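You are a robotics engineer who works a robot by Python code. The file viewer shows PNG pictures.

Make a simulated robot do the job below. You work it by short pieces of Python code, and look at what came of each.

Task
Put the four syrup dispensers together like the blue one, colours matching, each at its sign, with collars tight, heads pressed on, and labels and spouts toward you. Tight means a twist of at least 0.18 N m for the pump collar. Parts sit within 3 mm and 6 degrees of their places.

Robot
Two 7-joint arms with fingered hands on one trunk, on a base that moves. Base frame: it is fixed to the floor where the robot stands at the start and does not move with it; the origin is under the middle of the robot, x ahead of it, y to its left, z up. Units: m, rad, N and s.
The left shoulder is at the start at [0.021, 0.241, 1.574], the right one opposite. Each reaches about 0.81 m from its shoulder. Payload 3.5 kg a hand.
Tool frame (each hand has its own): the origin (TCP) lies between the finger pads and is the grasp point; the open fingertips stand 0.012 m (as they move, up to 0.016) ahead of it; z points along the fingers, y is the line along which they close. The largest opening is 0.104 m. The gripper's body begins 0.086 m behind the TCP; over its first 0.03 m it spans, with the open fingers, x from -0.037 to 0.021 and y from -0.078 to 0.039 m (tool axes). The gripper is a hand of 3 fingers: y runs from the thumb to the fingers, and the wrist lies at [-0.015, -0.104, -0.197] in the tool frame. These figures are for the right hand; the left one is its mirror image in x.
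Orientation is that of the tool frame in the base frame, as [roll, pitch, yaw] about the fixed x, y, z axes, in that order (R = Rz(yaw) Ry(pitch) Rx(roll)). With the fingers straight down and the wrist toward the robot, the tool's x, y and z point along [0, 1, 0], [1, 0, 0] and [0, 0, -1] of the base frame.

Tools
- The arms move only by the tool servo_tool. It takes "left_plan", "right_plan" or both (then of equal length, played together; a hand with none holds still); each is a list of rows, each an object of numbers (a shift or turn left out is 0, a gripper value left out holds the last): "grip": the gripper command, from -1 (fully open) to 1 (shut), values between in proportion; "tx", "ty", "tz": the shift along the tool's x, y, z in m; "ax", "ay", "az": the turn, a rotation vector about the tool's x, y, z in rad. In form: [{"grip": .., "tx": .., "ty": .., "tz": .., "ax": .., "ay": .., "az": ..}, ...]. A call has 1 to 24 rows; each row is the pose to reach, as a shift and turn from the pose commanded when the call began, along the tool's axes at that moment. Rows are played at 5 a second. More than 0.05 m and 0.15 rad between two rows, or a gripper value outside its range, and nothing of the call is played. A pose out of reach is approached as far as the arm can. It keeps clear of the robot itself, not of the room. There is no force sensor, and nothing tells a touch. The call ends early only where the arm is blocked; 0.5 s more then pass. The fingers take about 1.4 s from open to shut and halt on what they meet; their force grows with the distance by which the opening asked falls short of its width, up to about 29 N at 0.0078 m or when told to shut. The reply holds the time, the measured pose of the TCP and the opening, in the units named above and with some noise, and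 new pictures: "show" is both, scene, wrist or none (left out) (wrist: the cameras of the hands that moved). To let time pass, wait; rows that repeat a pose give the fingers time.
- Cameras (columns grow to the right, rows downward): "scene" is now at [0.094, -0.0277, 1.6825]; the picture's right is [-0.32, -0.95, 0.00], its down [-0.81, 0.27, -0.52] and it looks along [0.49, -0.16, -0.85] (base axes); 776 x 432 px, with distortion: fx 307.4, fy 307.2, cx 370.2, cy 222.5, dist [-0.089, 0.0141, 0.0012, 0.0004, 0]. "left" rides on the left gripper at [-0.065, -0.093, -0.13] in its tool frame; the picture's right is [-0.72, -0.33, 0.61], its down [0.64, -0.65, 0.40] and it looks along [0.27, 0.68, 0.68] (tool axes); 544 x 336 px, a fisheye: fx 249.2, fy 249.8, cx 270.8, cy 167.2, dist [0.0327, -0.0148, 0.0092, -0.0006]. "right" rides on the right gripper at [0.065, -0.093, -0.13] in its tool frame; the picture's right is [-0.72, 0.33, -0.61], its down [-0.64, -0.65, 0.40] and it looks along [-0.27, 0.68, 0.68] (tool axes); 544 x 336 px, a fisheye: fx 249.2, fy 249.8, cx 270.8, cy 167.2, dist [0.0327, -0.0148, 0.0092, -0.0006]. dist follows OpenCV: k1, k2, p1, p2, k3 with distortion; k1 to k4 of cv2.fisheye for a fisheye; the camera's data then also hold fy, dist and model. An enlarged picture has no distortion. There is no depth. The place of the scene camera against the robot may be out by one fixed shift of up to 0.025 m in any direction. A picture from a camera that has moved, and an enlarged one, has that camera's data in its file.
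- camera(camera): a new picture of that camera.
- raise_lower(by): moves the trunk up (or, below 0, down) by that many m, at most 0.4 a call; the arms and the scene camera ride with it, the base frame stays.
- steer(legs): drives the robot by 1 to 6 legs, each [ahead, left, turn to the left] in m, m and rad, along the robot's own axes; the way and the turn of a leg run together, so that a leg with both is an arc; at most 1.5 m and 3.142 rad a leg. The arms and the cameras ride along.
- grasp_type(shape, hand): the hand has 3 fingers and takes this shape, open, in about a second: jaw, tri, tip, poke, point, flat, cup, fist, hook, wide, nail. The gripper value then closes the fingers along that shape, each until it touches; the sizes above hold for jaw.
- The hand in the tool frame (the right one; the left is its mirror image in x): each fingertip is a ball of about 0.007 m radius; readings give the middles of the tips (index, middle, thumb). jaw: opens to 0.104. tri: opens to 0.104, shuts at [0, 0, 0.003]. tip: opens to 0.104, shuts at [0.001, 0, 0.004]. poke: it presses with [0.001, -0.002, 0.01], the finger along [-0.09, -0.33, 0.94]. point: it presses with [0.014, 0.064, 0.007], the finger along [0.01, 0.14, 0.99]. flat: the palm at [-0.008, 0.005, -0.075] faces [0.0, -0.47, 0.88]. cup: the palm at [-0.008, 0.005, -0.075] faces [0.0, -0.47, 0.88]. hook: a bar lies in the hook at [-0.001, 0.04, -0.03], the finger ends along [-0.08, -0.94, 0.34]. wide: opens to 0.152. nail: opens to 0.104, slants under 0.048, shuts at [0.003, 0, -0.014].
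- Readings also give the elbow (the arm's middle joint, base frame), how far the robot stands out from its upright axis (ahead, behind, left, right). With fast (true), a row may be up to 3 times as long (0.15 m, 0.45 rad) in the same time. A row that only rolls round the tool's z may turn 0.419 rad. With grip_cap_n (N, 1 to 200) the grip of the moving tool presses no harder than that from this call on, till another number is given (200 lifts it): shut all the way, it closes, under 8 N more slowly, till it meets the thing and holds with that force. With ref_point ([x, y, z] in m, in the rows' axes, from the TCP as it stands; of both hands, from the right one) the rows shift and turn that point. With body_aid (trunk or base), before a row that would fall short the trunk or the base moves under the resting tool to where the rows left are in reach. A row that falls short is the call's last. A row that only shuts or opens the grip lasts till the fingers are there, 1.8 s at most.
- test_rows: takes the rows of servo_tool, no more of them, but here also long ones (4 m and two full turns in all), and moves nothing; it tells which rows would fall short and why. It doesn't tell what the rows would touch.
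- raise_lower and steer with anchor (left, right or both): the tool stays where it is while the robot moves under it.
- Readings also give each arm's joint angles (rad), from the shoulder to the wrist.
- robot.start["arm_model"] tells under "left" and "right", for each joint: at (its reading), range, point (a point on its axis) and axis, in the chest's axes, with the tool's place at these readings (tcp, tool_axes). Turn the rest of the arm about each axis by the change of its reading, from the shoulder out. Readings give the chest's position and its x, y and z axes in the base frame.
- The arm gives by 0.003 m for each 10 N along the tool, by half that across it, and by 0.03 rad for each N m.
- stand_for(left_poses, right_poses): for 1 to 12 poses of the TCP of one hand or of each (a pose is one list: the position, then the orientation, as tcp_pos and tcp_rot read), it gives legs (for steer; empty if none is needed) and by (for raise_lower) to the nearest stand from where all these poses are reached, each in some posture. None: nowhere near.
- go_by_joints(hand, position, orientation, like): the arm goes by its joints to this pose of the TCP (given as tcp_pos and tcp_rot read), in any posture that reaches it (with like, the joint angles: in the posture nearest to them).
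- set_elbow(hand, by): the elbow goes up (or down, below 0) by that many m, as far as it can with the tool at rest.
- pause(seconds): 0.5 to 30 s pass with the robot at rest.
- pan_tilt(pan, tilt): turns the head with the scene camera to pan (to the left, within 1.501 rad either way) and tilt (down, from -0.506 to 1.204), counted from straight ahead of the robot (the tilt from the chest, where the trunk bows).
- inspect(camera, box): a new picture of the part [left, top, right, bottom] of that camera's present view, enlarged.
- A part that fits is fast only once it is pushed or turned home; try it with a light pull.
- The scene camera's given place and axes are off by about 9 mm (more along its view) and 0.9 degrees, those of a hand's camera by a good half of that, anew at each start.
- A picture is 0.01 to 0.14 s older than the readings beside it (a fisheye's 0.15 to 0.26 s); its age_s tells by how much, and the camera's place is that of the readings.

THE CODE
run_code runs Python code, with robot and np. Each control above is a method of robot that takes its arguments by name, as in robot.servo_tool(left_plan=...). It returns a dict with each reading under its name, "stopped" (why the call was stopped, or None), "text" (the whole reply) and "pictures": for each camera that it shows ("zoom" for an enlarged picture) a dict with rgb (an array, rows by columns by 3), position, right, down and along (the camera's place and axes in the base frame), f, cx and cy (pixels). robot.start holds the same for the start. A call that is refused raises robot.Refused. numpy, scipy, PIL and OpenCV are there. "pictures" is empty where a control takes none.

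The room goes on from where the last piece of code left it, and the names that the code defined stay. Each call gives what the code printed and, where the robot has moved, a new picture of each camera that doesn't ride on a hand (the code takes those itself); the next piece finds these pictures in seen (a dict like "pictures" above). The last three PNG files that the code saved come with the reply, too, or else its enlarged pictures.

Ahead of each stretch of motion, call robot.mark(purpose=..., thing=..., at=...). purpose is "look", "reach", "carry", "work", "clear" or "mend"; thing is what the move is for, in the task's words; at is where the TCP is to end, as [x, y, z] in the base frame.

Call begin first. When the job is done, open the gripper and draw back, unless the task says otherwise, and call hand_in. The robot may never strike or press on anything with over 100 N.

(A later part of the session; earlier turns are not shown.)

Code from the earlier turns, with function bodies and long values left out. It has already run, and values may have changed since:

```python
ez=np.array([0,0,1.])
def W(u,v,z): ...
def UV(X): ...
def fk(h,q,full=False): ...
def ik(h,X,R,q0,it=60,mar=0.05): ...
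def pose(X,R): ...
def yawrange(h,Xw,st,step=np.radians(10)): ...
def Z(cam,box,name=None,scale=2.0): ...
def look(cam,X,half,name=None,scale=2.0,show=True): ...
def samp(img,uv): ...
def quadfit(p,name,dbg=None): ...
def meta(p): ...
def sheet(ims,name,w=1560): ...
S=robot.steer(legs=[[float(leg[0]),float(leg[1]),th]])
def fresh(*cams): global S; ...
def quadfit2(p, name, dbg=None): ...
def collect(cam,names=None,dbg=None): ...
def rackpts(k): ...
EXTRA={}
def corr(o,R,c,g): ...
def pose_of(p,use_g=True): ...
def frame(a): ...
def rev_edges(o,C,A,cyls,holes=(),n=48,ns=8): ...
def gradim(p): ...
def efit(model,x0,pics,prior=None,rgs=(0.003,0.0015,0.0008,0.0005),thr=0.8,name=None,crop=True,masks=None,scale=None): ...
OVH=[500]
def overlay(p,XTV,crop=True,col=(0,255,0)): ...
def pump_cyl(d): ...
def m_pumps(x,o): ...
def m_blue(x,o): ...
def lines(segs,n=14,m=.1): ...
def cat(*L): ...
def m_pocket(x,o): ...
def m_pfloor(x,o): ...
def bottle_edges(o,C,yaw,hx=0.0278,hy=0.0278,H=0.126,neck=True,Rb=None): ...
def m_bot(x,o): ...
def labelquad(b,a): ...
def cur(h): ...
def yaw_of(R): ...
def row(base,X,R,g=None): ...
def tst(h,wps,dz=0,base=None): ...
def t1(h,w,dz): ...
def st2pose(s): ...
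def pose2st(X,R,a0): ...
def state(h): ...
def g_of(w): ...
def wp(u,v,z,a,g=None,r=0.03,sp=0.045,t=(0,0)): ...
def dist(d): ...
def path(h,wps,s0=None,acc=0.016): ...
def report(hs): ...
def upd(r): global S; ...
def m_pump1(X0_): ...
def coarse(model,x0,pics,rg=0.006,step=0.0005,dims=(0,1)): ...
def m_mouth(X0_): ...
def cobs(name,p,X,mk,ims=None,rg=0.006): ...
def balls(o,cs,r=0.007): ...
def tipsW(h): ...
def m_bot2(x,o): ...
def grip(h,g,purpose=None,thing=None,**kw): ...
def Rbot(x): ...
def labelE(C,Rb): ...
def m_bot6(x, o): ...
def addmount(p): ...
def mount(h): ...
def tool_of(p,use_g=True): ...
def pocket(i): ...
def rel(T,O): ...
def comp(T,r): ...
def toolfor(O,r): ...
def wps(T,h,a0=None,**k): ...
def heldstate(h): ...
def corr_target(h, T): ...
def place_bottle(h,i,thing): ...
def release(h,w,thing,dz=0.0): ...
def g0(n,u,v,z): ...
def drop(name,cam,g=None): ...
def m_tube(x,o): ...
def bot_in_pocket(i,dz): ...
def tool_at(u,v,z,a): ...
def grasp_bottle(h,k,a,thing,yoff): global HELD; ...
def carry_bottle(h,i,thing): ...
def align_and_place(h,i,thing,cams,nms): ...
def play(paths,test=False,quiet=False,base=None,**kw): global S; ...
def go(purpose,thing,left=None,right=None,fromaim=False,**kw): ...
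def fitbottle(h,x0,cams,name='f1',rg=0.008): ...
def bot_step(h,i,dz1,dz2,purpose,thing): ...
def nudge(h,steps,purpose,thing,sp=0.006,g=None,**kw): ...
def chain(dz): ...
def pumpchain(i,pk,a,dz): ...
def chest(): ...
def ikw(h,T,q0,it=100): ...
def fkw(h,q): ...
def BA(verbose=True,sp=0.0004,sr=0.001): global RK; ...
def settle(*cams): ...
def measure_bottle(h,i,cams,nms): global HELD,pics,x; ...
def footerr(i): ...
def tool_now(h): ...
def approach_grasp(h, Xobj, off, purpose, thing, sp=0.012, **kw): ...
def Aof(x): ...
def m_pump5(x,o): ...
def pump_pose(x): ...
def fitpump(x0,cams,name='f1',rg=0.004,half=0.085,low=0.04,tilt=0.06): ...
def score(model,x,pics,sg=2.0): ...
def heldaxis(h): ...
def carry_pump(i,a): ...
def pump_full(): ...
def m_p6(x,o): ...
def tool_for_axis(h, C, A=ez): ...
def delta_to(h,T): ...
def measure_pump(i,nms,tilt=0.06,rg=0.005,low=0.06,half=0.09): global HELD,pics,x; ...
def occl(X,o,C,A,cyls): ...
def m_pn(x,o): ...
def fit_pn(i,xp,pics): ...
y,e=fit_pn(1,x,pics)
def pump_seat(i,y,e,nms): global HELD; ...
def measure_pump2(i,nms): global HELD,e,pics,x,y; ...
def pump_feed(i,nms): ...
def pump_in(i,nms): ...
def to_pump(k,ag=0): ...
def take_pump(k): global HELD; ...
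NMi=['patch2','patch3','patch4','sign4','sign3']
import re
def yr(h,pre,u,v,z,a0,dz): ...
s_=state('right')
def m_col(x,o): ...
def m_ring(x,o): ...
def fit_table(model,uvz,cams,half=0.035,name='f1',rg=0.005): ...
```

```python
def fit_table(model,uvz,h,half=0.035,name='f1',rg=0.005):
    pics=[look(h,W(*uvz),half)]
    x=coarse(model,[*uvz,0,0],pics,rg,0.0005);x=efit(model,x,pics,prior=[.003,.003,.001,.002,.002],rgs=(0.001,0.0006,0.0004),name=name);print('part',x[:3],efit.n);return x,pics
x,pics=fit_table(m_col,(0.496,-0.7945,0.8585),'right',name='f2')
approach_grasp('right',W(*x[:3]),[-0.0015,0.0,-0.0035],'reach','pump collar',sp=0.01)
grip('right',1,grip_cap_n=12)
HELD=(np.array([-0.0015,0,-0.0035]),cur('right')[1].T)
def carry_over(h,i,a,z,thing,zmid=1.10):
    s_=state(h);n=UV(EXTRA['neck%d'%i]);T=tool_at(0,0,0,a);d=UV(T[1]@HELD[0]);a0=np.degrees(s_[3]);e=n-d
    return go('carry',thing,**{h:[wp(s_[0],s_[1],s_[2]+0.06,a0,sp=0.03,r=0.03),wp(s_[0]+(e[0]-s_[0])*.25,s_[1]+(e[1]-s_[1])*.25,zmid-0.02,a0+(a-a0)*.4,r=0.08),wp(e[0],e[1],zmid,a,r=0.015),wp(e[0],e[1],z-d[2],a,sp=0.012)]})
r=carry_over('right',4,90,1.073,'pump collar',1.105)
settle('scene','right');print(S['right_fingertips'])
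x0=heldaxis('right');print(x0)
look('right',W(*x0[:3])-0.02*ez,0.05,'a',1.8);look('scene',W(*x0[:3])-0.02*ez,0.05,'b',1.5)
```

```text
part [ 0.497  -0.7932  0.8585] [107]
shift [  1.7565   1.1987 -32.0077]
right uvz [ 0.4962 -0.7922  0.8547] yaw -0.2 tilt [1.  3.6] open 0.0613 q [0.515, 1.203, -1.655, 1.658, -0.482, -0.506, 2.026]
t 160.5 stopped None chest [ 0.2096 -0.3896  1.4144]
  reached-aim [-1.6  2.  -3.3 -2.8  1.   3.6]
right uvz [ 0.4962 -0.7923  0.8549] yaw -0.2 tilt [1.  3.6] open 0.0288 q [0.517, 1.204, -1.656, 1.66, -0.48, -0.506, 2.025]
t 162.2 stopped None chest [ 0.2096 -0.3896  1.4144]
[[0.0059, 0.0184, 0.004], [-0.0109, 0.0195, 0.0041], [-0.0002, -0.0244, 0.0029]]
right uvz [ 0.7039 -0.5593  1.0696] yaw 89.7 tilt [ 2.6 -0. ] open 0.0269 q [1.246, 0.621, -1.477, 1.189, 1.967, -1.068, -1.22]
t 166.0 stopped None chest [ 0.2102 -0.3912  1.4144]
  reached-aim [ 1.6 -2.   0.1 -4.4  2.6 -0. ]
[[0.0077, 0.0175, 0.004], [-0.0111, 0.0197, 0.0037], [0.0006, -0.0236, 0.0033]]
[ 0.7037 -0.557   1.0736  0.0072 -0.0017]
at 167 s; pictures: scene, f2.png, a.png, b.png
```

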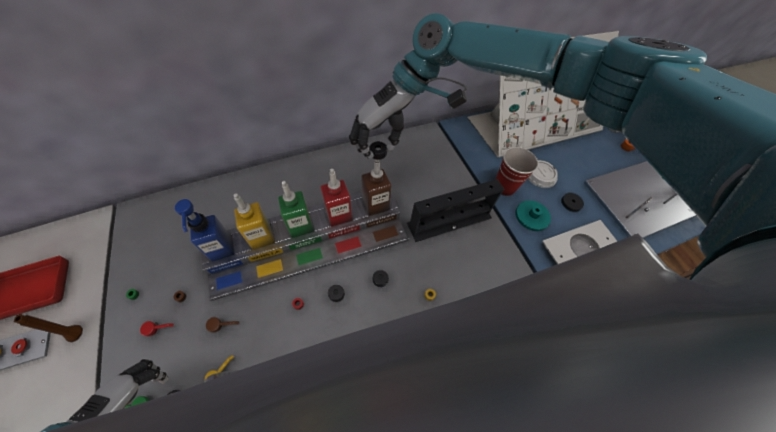

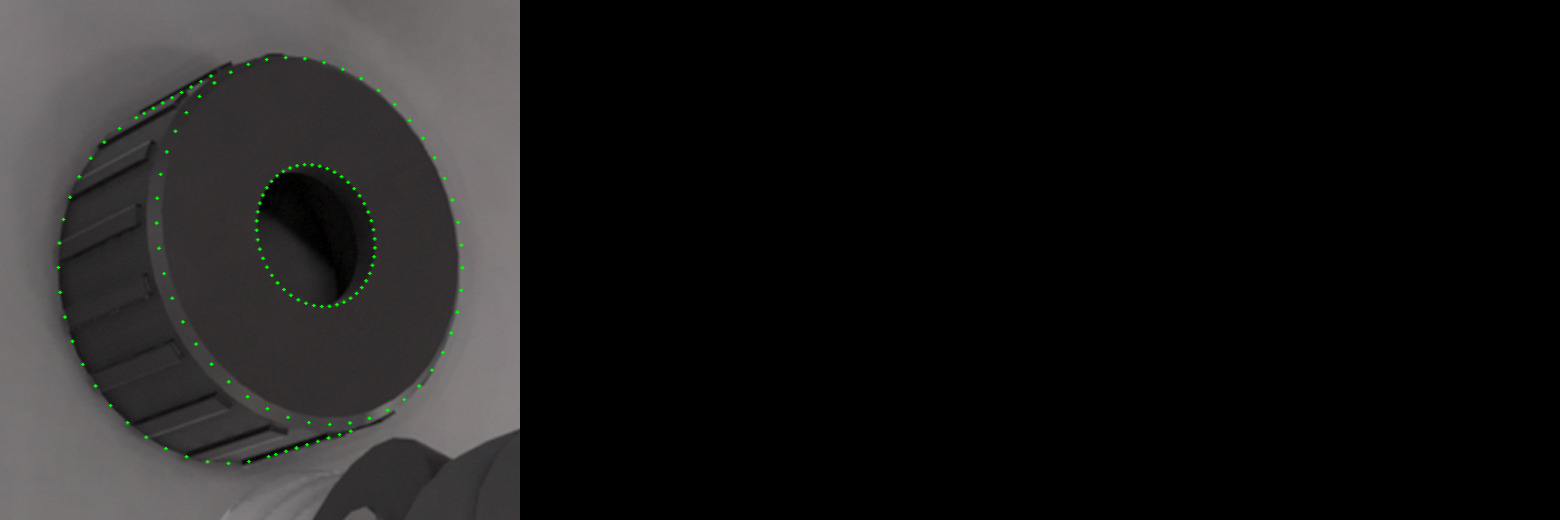

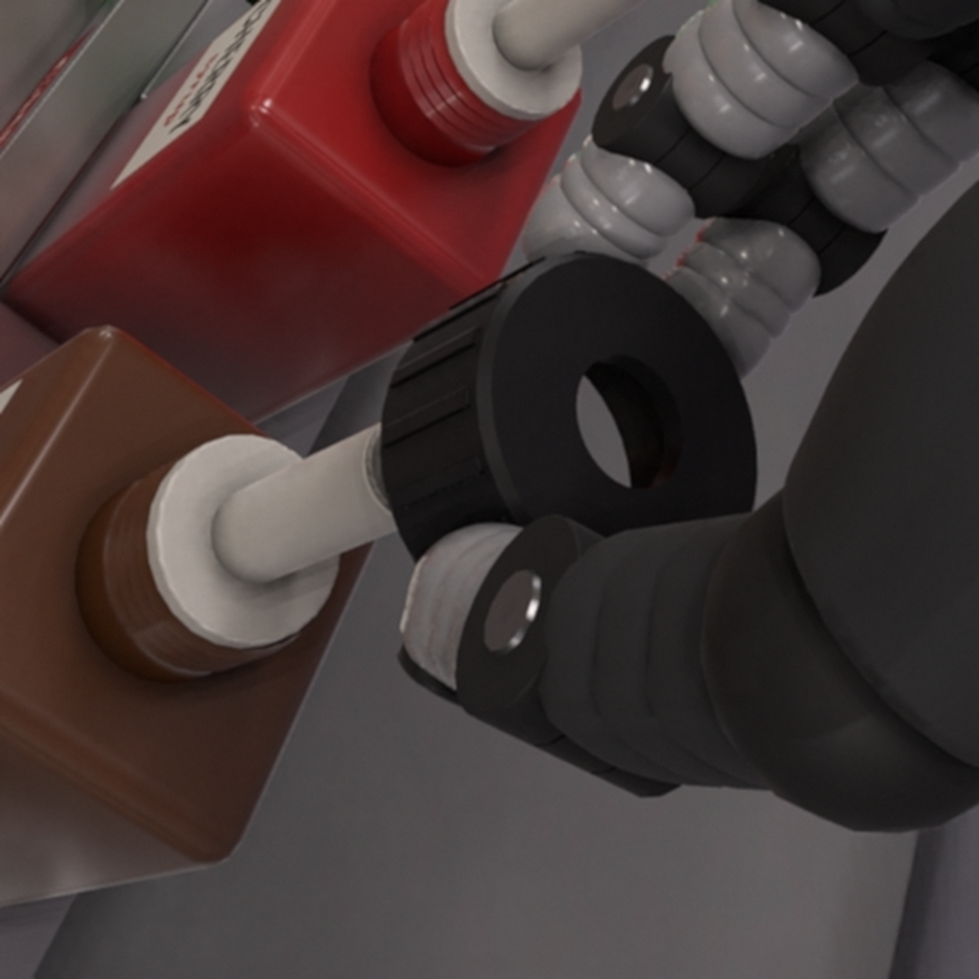

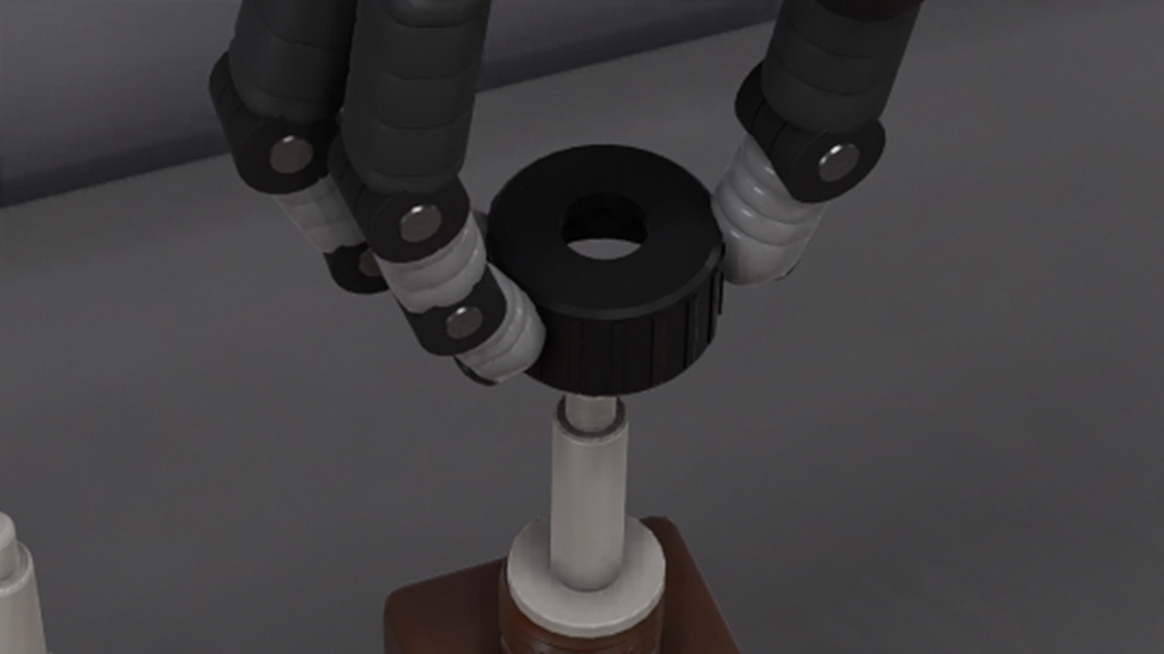

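```python
ZF=0.9992
def stem_cyl(top=True): return [(0.004,0.0367,0.0445,'s'),(0.0061,0,0.0367,'ts'),(0.0132,-0.0021,0,'tb')]
PART={'col':([(0.0174,-0.001,0,'t'),(0.0180,-0.0175,-0.001,'bs')],[(0.00675,0)]),'ring':([(0.012,-0.013,0,'tbs')],[(0.0065,0)])}
def tipsT(h):
    X,R=tool_now(h);return [X+R@np.array(t) for t in S[h+'_fingertips']]
def finger_hide(X,o,caps):
    hid=np.zeros(len(X),bool);d=o-X;L=np.linalg.norm(d,axis=1);d=d/L[:,None]
    for c,r in caps:
        t=((c-X)*d).sum(1);hid|=(t>0)&(np.linalg.norm(X+t[:,None]*d-c,axis=1)<r)
    return hid
def hand_caps(h):
    X,R=tool_now(h);caps=[];T=np.array(S[h+'_fingertips'])
    for k,t in enumerate(T):
        if k<2: way=[t,t+[0,0.009,-0.014],t+[0,0.018,-0.032],[t[0],0.035,-0.065]];rs=[0.0075,0.008,0.009,0.011]
        else: way=[t,t+[0,-0.010,-0.016],t+[0,-0.02,-0.04],[0,-0.045,-0.08]];rs=[0.0075,0.0095,0.012,0.02]
        way=np.array(way,float)
        for j in range(3):
            for s in np.linspace(0,1,5): caps.append((X+R@(way[j]*(1-s)+way[j+1]*s),rs[j]*(1-s)+rs[j+1]*s))
    return caps
def m_pair(kind,caps,base=()):
    cy,ho=PART[kind]
    def m(x,o):
        C,A=W(*x[:3]),Aof(x);N=W(x[5],x[6],ZF);AN=Aof([0,0,0,x[7],x[8]]);sc=stem_cyl()
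        if base: sc=[c for c in sc[:2]]
        X,T,v=rev_edges(o,C,A,cy,holes=ho);v&=~occl(X,o,N,AN,[(r+.0003,max(a,(C-N)@AN),b) for r,a,b,f in sc[:2] if b>(C-N)@AN])
        X2,T2,v2=rev_edges(o,N,AN,sc,ns=12);v2&=~occl(X2,o,C,A,[(r+.0006,a,b) for r,a,b,f in cy])
        if base: v2&=X2[:,2]>base[0]
        X,T,v=cat((X,T,v),(X2,T2,v2));key=tuple(np.round(o,3))
        if key not in m.h: m.h[key]=finger_hide(X,o,caps)
        return X,T,v&~m.h[key]
    m.h={};return m
STEM={}
def measure_pair(h,i,kind,nms,base=(),rg=0.003,do_settle=True,half=0.042,tilt=0.0):
    global x,y,pics,HELD,e
    if do_settle: settle('scene',h)
    for c in('scene',h): collect(c,nms)
    BA(0);x0=heldaxis(h);N=STEM.get(i,np.r_[UV(EXTRA['neck%d'%i])[:2],0,0])
    X=(W(*x0[:3])+W(N[0],N[1],ZF+0.01))/2;pics=[look(c,X,half) for c in(h,'scene')];caps=hand_caps(h)
    y=coarse(m_pair(kind,caps,base),np.r_[x0,N],pics,rg,0.0005,(0,1,2))
    if tilt: y=coarse(m_pair(kind,caps,base),y,pics,tilt,0.015,(3,4))
    y=coarse(m_pair(kind,caps,base),y,pics,0.0015,0.0005,(5,6))
    y=efit(m_pair(kind,caps,base),y,pics,prior=[.003,.003,.002,.05,.05,.002,.002,.01,.01],rgs=(0.0015,0.001,0.0006,0.0004),name='f1')
    x=y[:5];HELD=rel(tool_of(pics[0]),pump_pose(x));STEM[i]=y[5:9];top=W(y[5],y[6],ZF)+0.0367*Aof([0,0,0,y[7],y[8]])
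    e=UV(top-W(*x[:3]));print('part',np.round(x[:3],4),'tilt',np.round(x[3:]*1000),'stem',np.round(y[5:7],4),np.round(y[7:]*1000),'sd',np.round(efit.sd*1000,2)[:5],efit.n,'\n stem step - part top',np.round(e*1000,2),'held',np.round(HELD[0]*1000,1),S[h+'_fingertips'])
OVH[0]=780
measure_pair('right',4,'col',NMi,do_settle=False,tilt=0.09)
```

```text
('right', 'g51') [ 0.5 -0.7  0.1 -1.  -1.  -0.5] rms 0.57 n 12
('scene', 'g51') [ 0.   0.  -0.1  0.   0.   0.1] rms 0.22 n 20
part [ 0.7051 -0.5601  1.073 ] tilt [ 35. -75.] stem [ 0.7018 -0.5572] [1. 7.] sd [0.07 0.05 0.08 6.35 5.69] [169, 208] 
 stem step - part top [ -3.03   2.84 -37.14] held [-2.5 -2.2 -2.9] [[0.0077, 0.0175, 0.004], [-0.0111, 0.0197, 0.0037], [0.0006, -0.0236, 0.0033]]
at 167 s; pictures: f1.png
```

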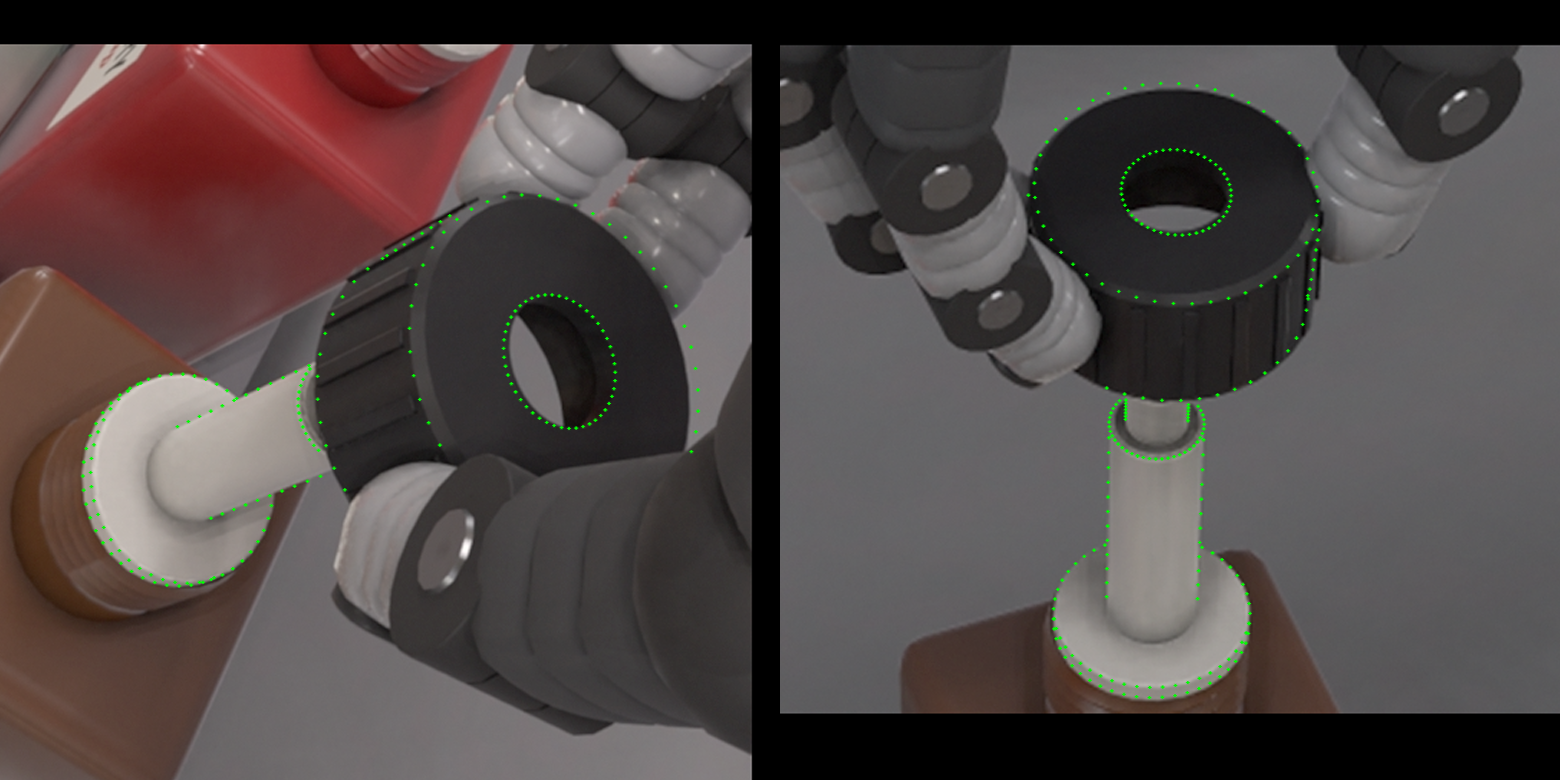

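```python
pl=look('left',W(0.4045,-0.029,0.85),0.03)
def m_cd(x,o): return rev_edges(o,W(*x[:3]),ez,[(x[3],-x[4],0,'t'),(x[5],-x[6],-x[4],'tb')],holes=[(x[7],0)])
x1=coarse(m_cd,[0.4045,-0.029,0.8585,0.0168,0.0011,0.018,0.0175,0.00675],[pl],0.004)
x1=efit(m_cd,x1,[pl],prior=[.003,.003,.0003,.001,.001,.001,.001,.001],rgs=(0.0007,0.0004,0.0003),name='f2');print(x1*1000,efit.sd*1000)
PART['col']=([(x1[3],-x1[4],0,'t'),(x1[5],-x1[6],-x1[4],'tb')],[(x1[7],0)])
def m_col(x,o): return rev_edges(o,W(*x[:3]),Aof(x),PART['col'][0],holes=PART['col'][1])
def refit_pair(h,kind,y0,base=(),rgs=(0.0007,0.0004,0.0003),name='f1'):
    return efit(m_pair(kind,hand_caps(h),base),y0,pics,prior=[.003,.003,.002,.05,.05,.002,.002,.01,.01],rgs=rgs,name=name)
for t in([0,0],[0.035,-0.075],[0,-0.04]):
    y0=y.copy();y0[3:5]=t;y0=coarse(m_pair('col',hand_caps('right')),y0,pics,0.0015,0.0003,(0,1,2));y1=refit_pair('right','col',y0,rgs=(0.001,0.0007,0.0004,0.0003));print(y1,efit.n)
```

```text
[405.4634 -27.7567 858.5024  16.8798   1.0679  17.8597  17.8862   6.7203] [0.1888 0.0386 0.2991 0.0479 0.0912 0.04   0.1577 0.0306]
[ 0.7054 -0.5599  1.0731 -0.0088 -0.0115  0.7018 -0.5573  0.0013  0.0079] [222, 262]
[ 0.7054 -0.5599  1.0731 -0.0086 -0.0119  0.7018 -0.5573  0.0012  0.0079] [222, 263]
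[ 0.7054 -0.5599  1.0731 -0.0088 -0.0117  0.7018 -0.5573  0.0013  0.0079] [222, 261]
at 167 s; pictures: f2.png, f1.png
```

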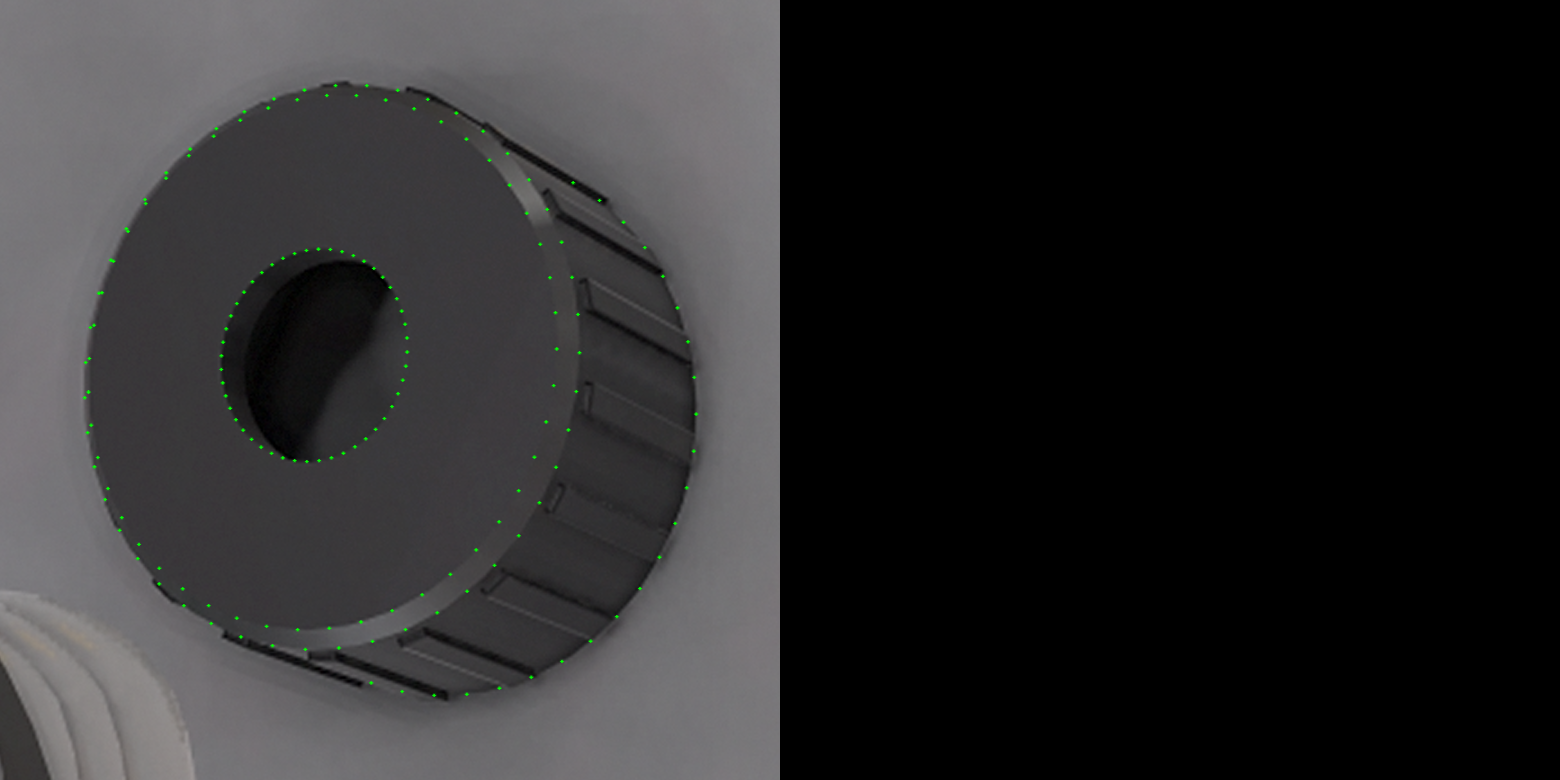

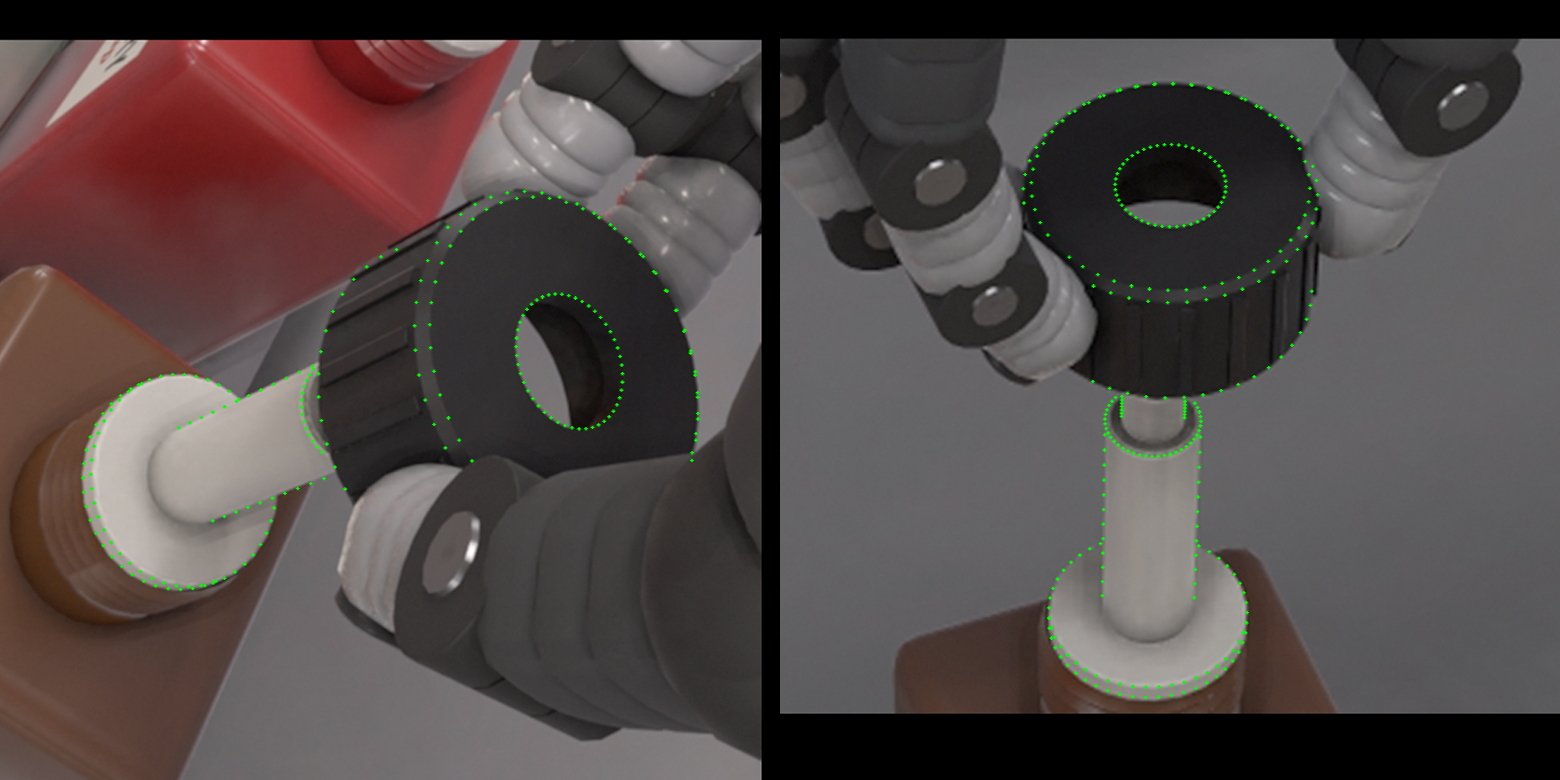

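```python
def accept(h,i,y1):
    global x,y,HELD,e
    y=y1;x=y[:5];HELD=rel(tool_of(pics[0]),pump_pose(x));STEM[i]=y[5:9];e=UV(W(y[5],y[6],ZF)+0.0367*Aof([0,0,0,y[7],y[8]])-W(*x[:3]))
accept('right',4,y1);print(e)
def centre_and_lower(h,ztop,thing,first=0.004,sp=0.008,level=0.0,purpose='carry'):
    A=Aof(x);A2=A*(1-level)+level*ez;A2/=np.linalg.norm(A2);dz=ztop-x[2]
    d=delta_to(h,tool_for_axis(h,W(x[0]+e[0],x[1]+e[1],x[2]+max(dz*0.5,-first)),A2));d2=d.copy();d2[2]+=dz-max(dz*0.5,-first)
    return nudge(h,[d,d2],purpose,thing,sp=sp)
centre_and_lower('right',1.0425,'pump collar',level=0.7)
measure_pair('right',4,'col',NMi)
```

```text
[-0.0032  0.0026 -0.0372]
right uvz [ 0.699  -0.555   1.0403] yaw 89.7 tilt [5.6 8. ] open 0.0269 q [1.189, 0.593, -1.47, 1.141, 1.958, -1.04, -1.262]
t 167.8 stopped None chest [ 0.2101 -0.3914  1.4144]
  reached-aim [-0.1 -0.3  1.4 -4.4 -0.5 -0.2]
('right', 'g52') [-0.2 -0.1  0.  -0.4  0.4  0.3] rms 0.40 n 12
('scene', 'g52') [ 0.   0.  -0.   0.  -0.1  0.2] rms 0.27 n 20
part [ 0.7013 -0.5566  1.0437] tilt [-6. -4.] stem [ 0.7017 -0.5569] [-2.  8.] sd [0.05 0.04 0.06 3.56 2.8 ] [167, 197] 
 stem step - part top [ 0.62 -0.22 -7.78] held [-2.7 -1.7 -2.8] [[0.0077, 0.0175, 0.004], [-0.0111, 0.0197, 0.0037], [0.0006, -0.0236, 0.0033]]
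at 168 s; pictures: scene, f1.png
```

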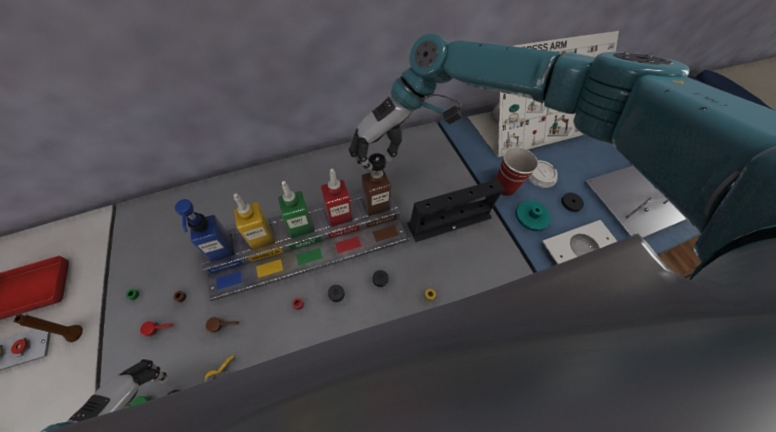

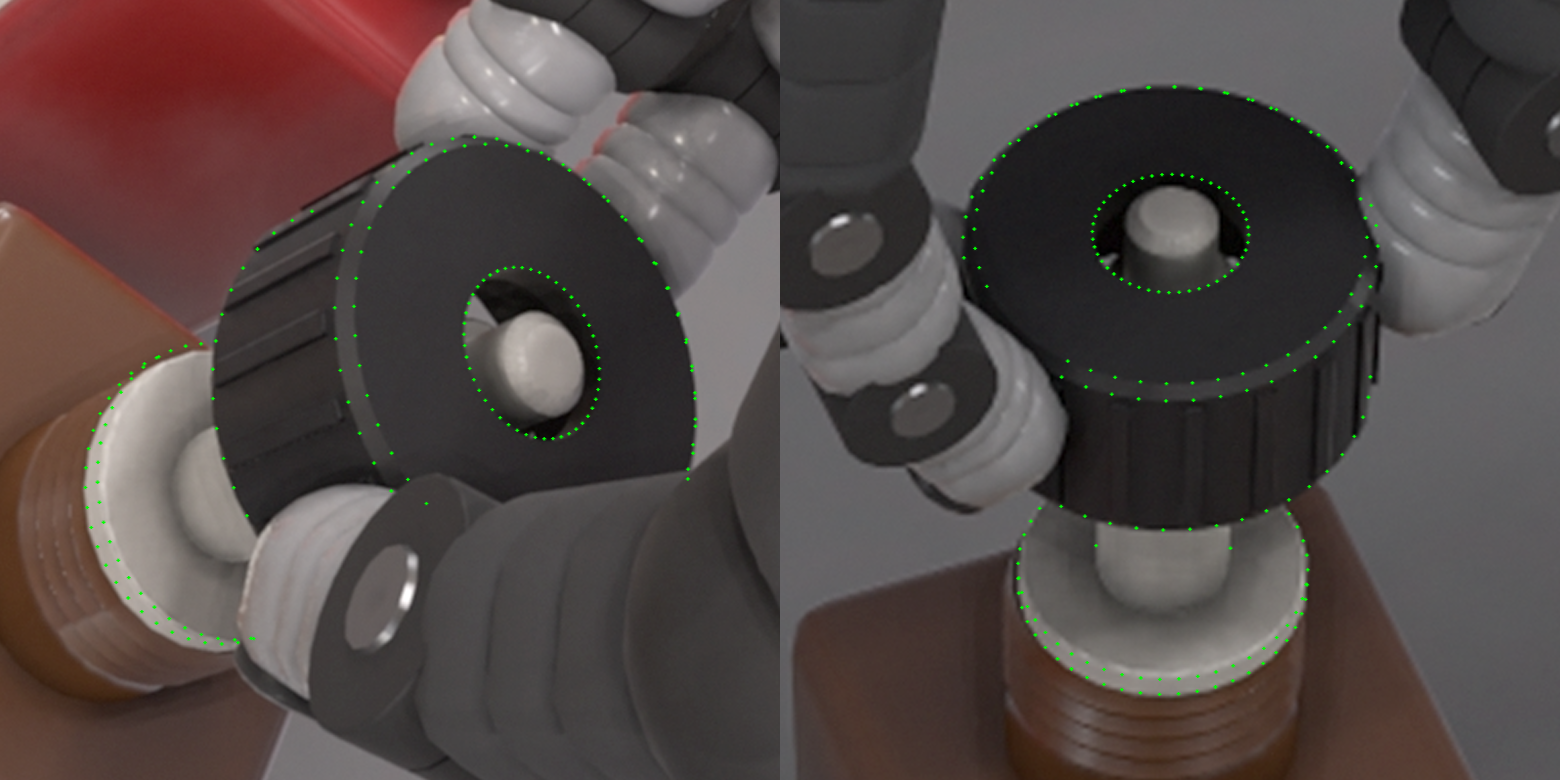

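```python
centre_and_lower('right',1.029,'pump collar',first=0.002,sp=0.006)
measure_pair('right',4,'col',NMi,rg=0.002)
def fit_standing(i,cams,name='f2'):
    N=UV(EXTRA['neck%d'%i]);ps=[look(c,W(N[0],N[1],0.95),0.06) for c in cams];ps=[p for p in ps if p is not None]
    def m(x,o):
        X,T,v=m_bot6(x,o);v&=(X[:,2]>0.885)&(X[:,2]<0.98)
        Rb=Rbot(x);E=rev_edges(o,W(*x[:3])+0.0157*Rb[:,2],Rb[:,2],[(0.0134,0,0.008,'bs')],ns=4)
        return cat((X,T,v),E)
    x=efit(m,[N[0],N[1],0.9578,np.pi,0,0],ps,prior=[.002,.002,.0005,.05,.02,.02],rgs=(0.002,0.001,0.0005),name=name)
    top=UV(W(*x[:3])+0.0388*Rbot(x)[:,2]);print('bottle',i,'neck',top,'yaw %.1f'%(np.degrees(x[3])-180),'tilt',np.round(x[4:]*1000),efit.n);return top
OVH[0]=520;nk=fit_standing(4,['right','scene']);OVH[0]=780
```

```text
right uvz [ 0.6996 -0.5555  1.026 ] yaw 89.6 tilt [6.6 6. ] open 0.0269 q [1.162, 0.572, -1.463, 1.098, 1.958, -1.033, -1.297]
t 169.2 stopped None chest [ 0.2101 -0.3914  1.4144]
  reached-aim [-0.1 -0.7  1.8 -6.4  0.5 -2.2]
('right', 'g53') [-0.3  1.  -0.   1.2  0.4  0.6] rms 0.46 n 12
('scene', 'g53') [ 0.  -0.  -0.1  0.   0.   0. ] rms 0.25 n 20
part [ 0.7022 -0.5569  1.0301] tilt [-8. -4.] stem [ 0.702  -0.5574] [ 1. 12.] sd [0.06 0.04 0.07 4.18 3.66] [177, 207] 
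 stem step - part top [ 0.21 -0.47  5.8 ] held [-2.9 -1.3 -2.7] [[0.0077, 0.0175, 0.004], [-0.0111, 0.0197, 0.0037], [0.0006, -0.0236, 0.0033]]
bottle 4 neck [ 0.7035 -0.5568  0.9965] yaw 1.3 tilt [-4.  3.] [119, 132]
at 170 s; pictures: scene, f1.png, f2.png
```

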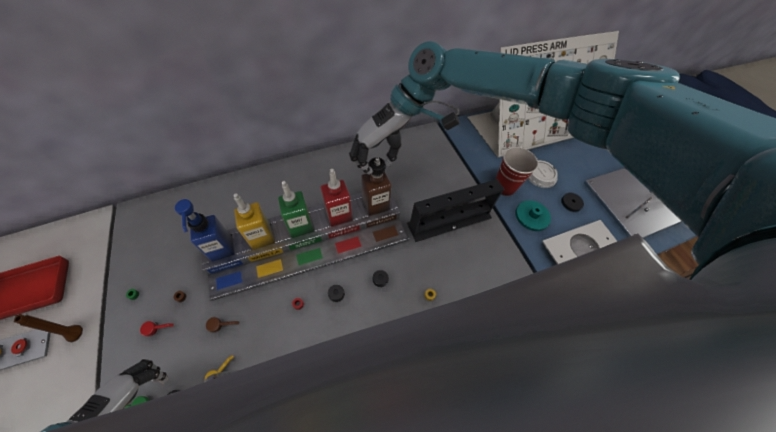

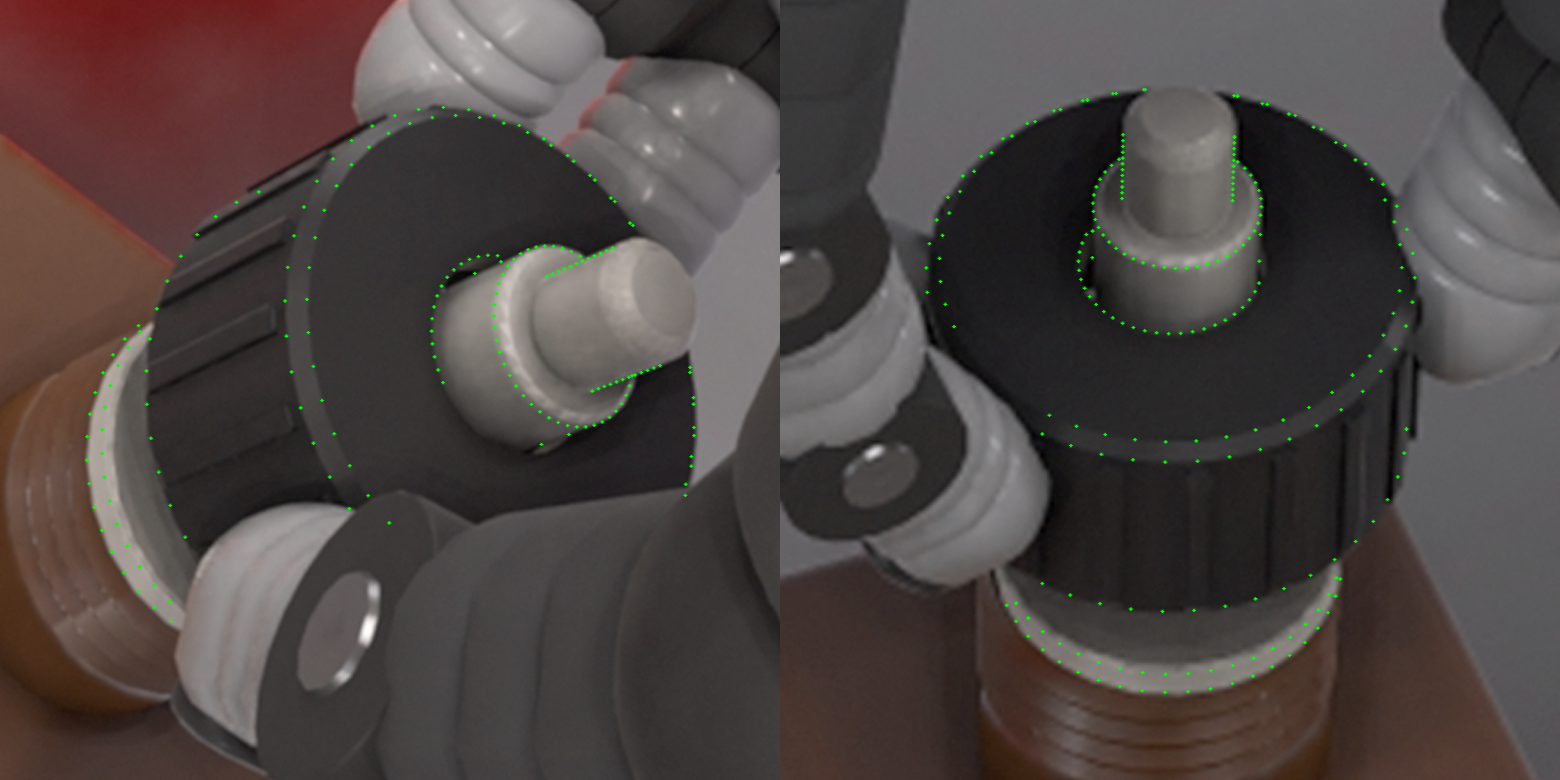

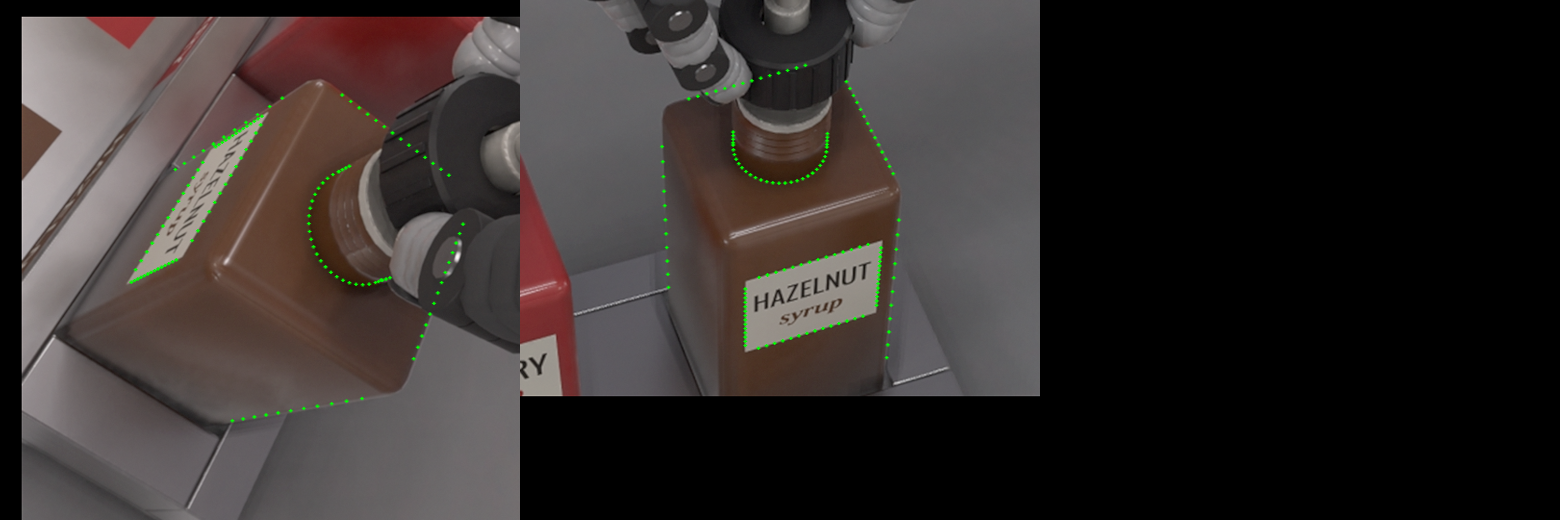

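```python
du,dv=nk[0]-x[0],nk[1]-x[1]
nudge('right',[[du,dv,-0.006],[du,dv,1.0055-x[2]]],'carry','pump collar',sp=0.006)
measure_pair('right',4,'col',NMi,rg=0.004,base=(1.015,))
```

```text
right uvz [ 0.7021 -0.5568  1.0098] yaw 89.6 tilt [12.6  2.9] open 0.0279 q [1.124, 0.531, -1.443, 1.011, 1.965, -1.033, -1.363]
t 171.0 stopped None chest [ 0.2081 -0.391   1.4152]
  reached-aim [ 1.2 -2.1 10.2 -6.4  6.4 -5.3]
('right', 'g54') [-0.3  0.7  0.5  1.6  0.6  1. ] rms 0.53 n 12
('scene', 'g54') [ 0.1  0.  -0.1  0.2 -0.  -0.3] rms 0.21 n 20
part [ 0.7057 -0.5577  1.0125] tilt [13. 45.] stem [ 0.703  -0.5568] [ 5. 15.] sd [0.07 0.06 0.09 6.09 4.61] [112, 135] 
 stem step - part top [-2.13  0.73 23.41] held [-3.5 -1.6 -4.5] [[0.006, 0.0166, 0.0043], [-0.0111, 0.0197, 0.0037], [-0.0008, -0.0255, 0.0026]]
at 171 s; pictures: scene, f1.png
```

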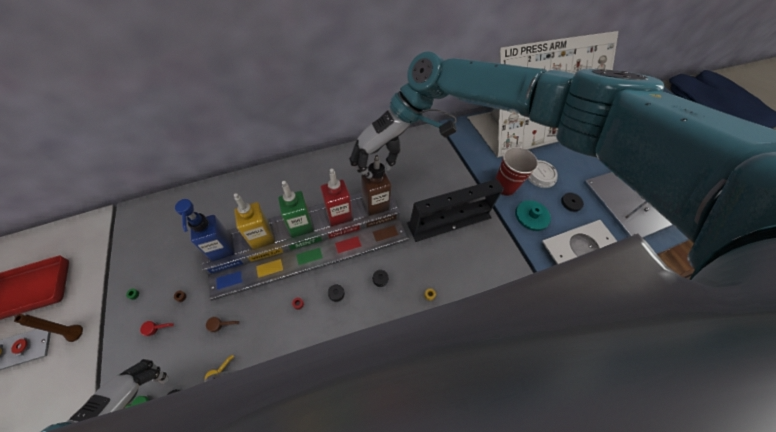

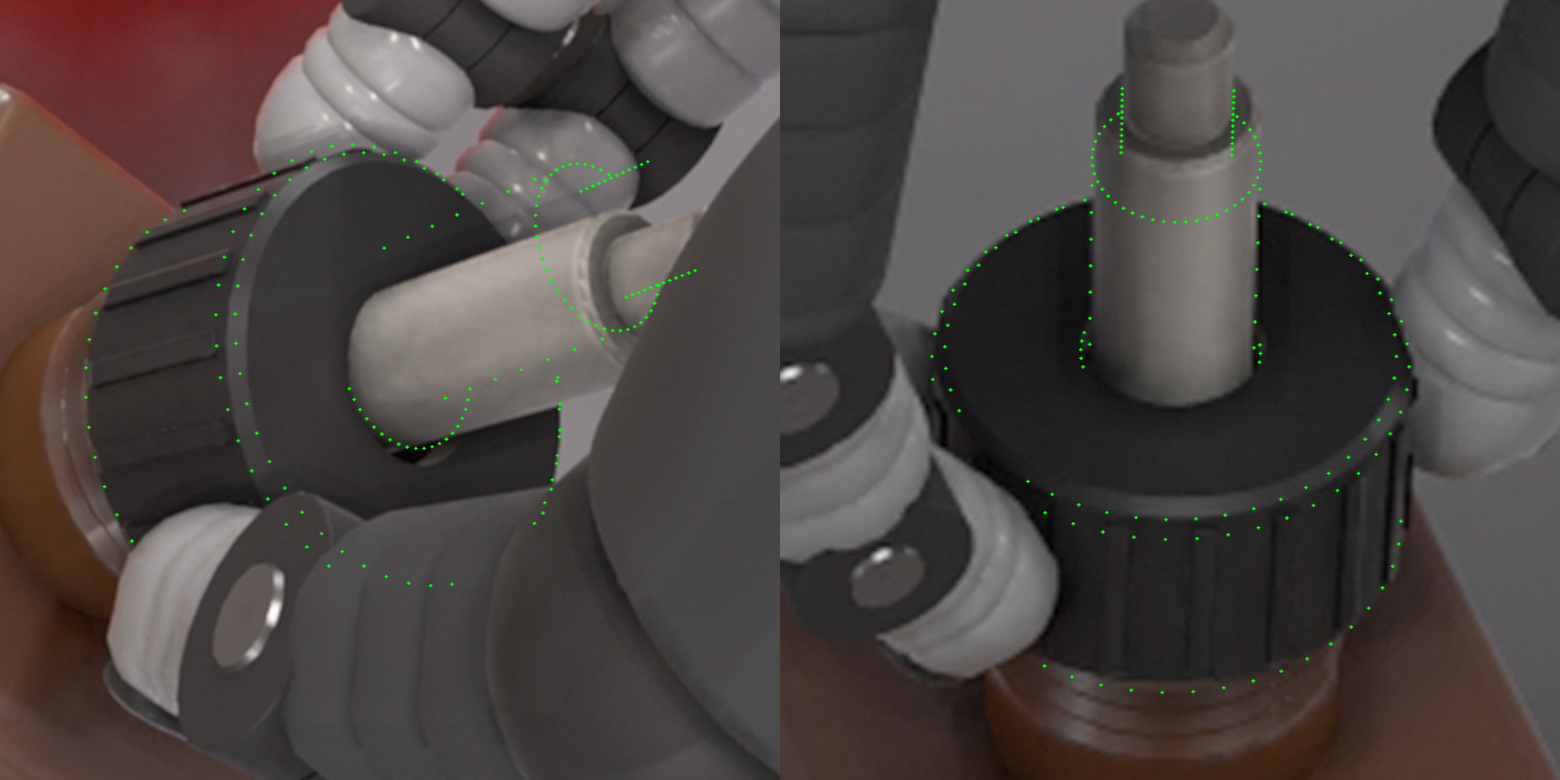

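```python
caps=hand_caps('right');y0=np.array([0.7055,-0.5575,1.0145,0,0,0.7055,-0.5572,0,0.03])
y0=coarse(m_pair('col',caps,(1.015,)),y0,pics,0.003,0.0005,(0,1,2));y0=coarse(m_pair('col',caps,(1.015,)),y0,pics,0.004,0.0005,(5,6))
y1=efit(m_pair('col',caps,(1.015,)),y0,pics,prior=[.003,.003,.002,.08,.08,.003,.003,.05,.05],rgs=(0.001,0.0007,0.0004,0.0003),name='f1');print(y1,efit.n)
OVH[0]=780;nk2=fit_standing(4,['right','scene'])
```

```text
[ 0.7058 -0.5577  1.0125  0.012   0.0525  0.705  -0.5576  0.0226  0.0646] [123, 161]
bottle 4 neck [ 0.7037 -0.557   0.9965] yaw 1.3 tilt [-1.  3.] [111, 124]
at 171 s; pictures: f1.png, f2.png
```

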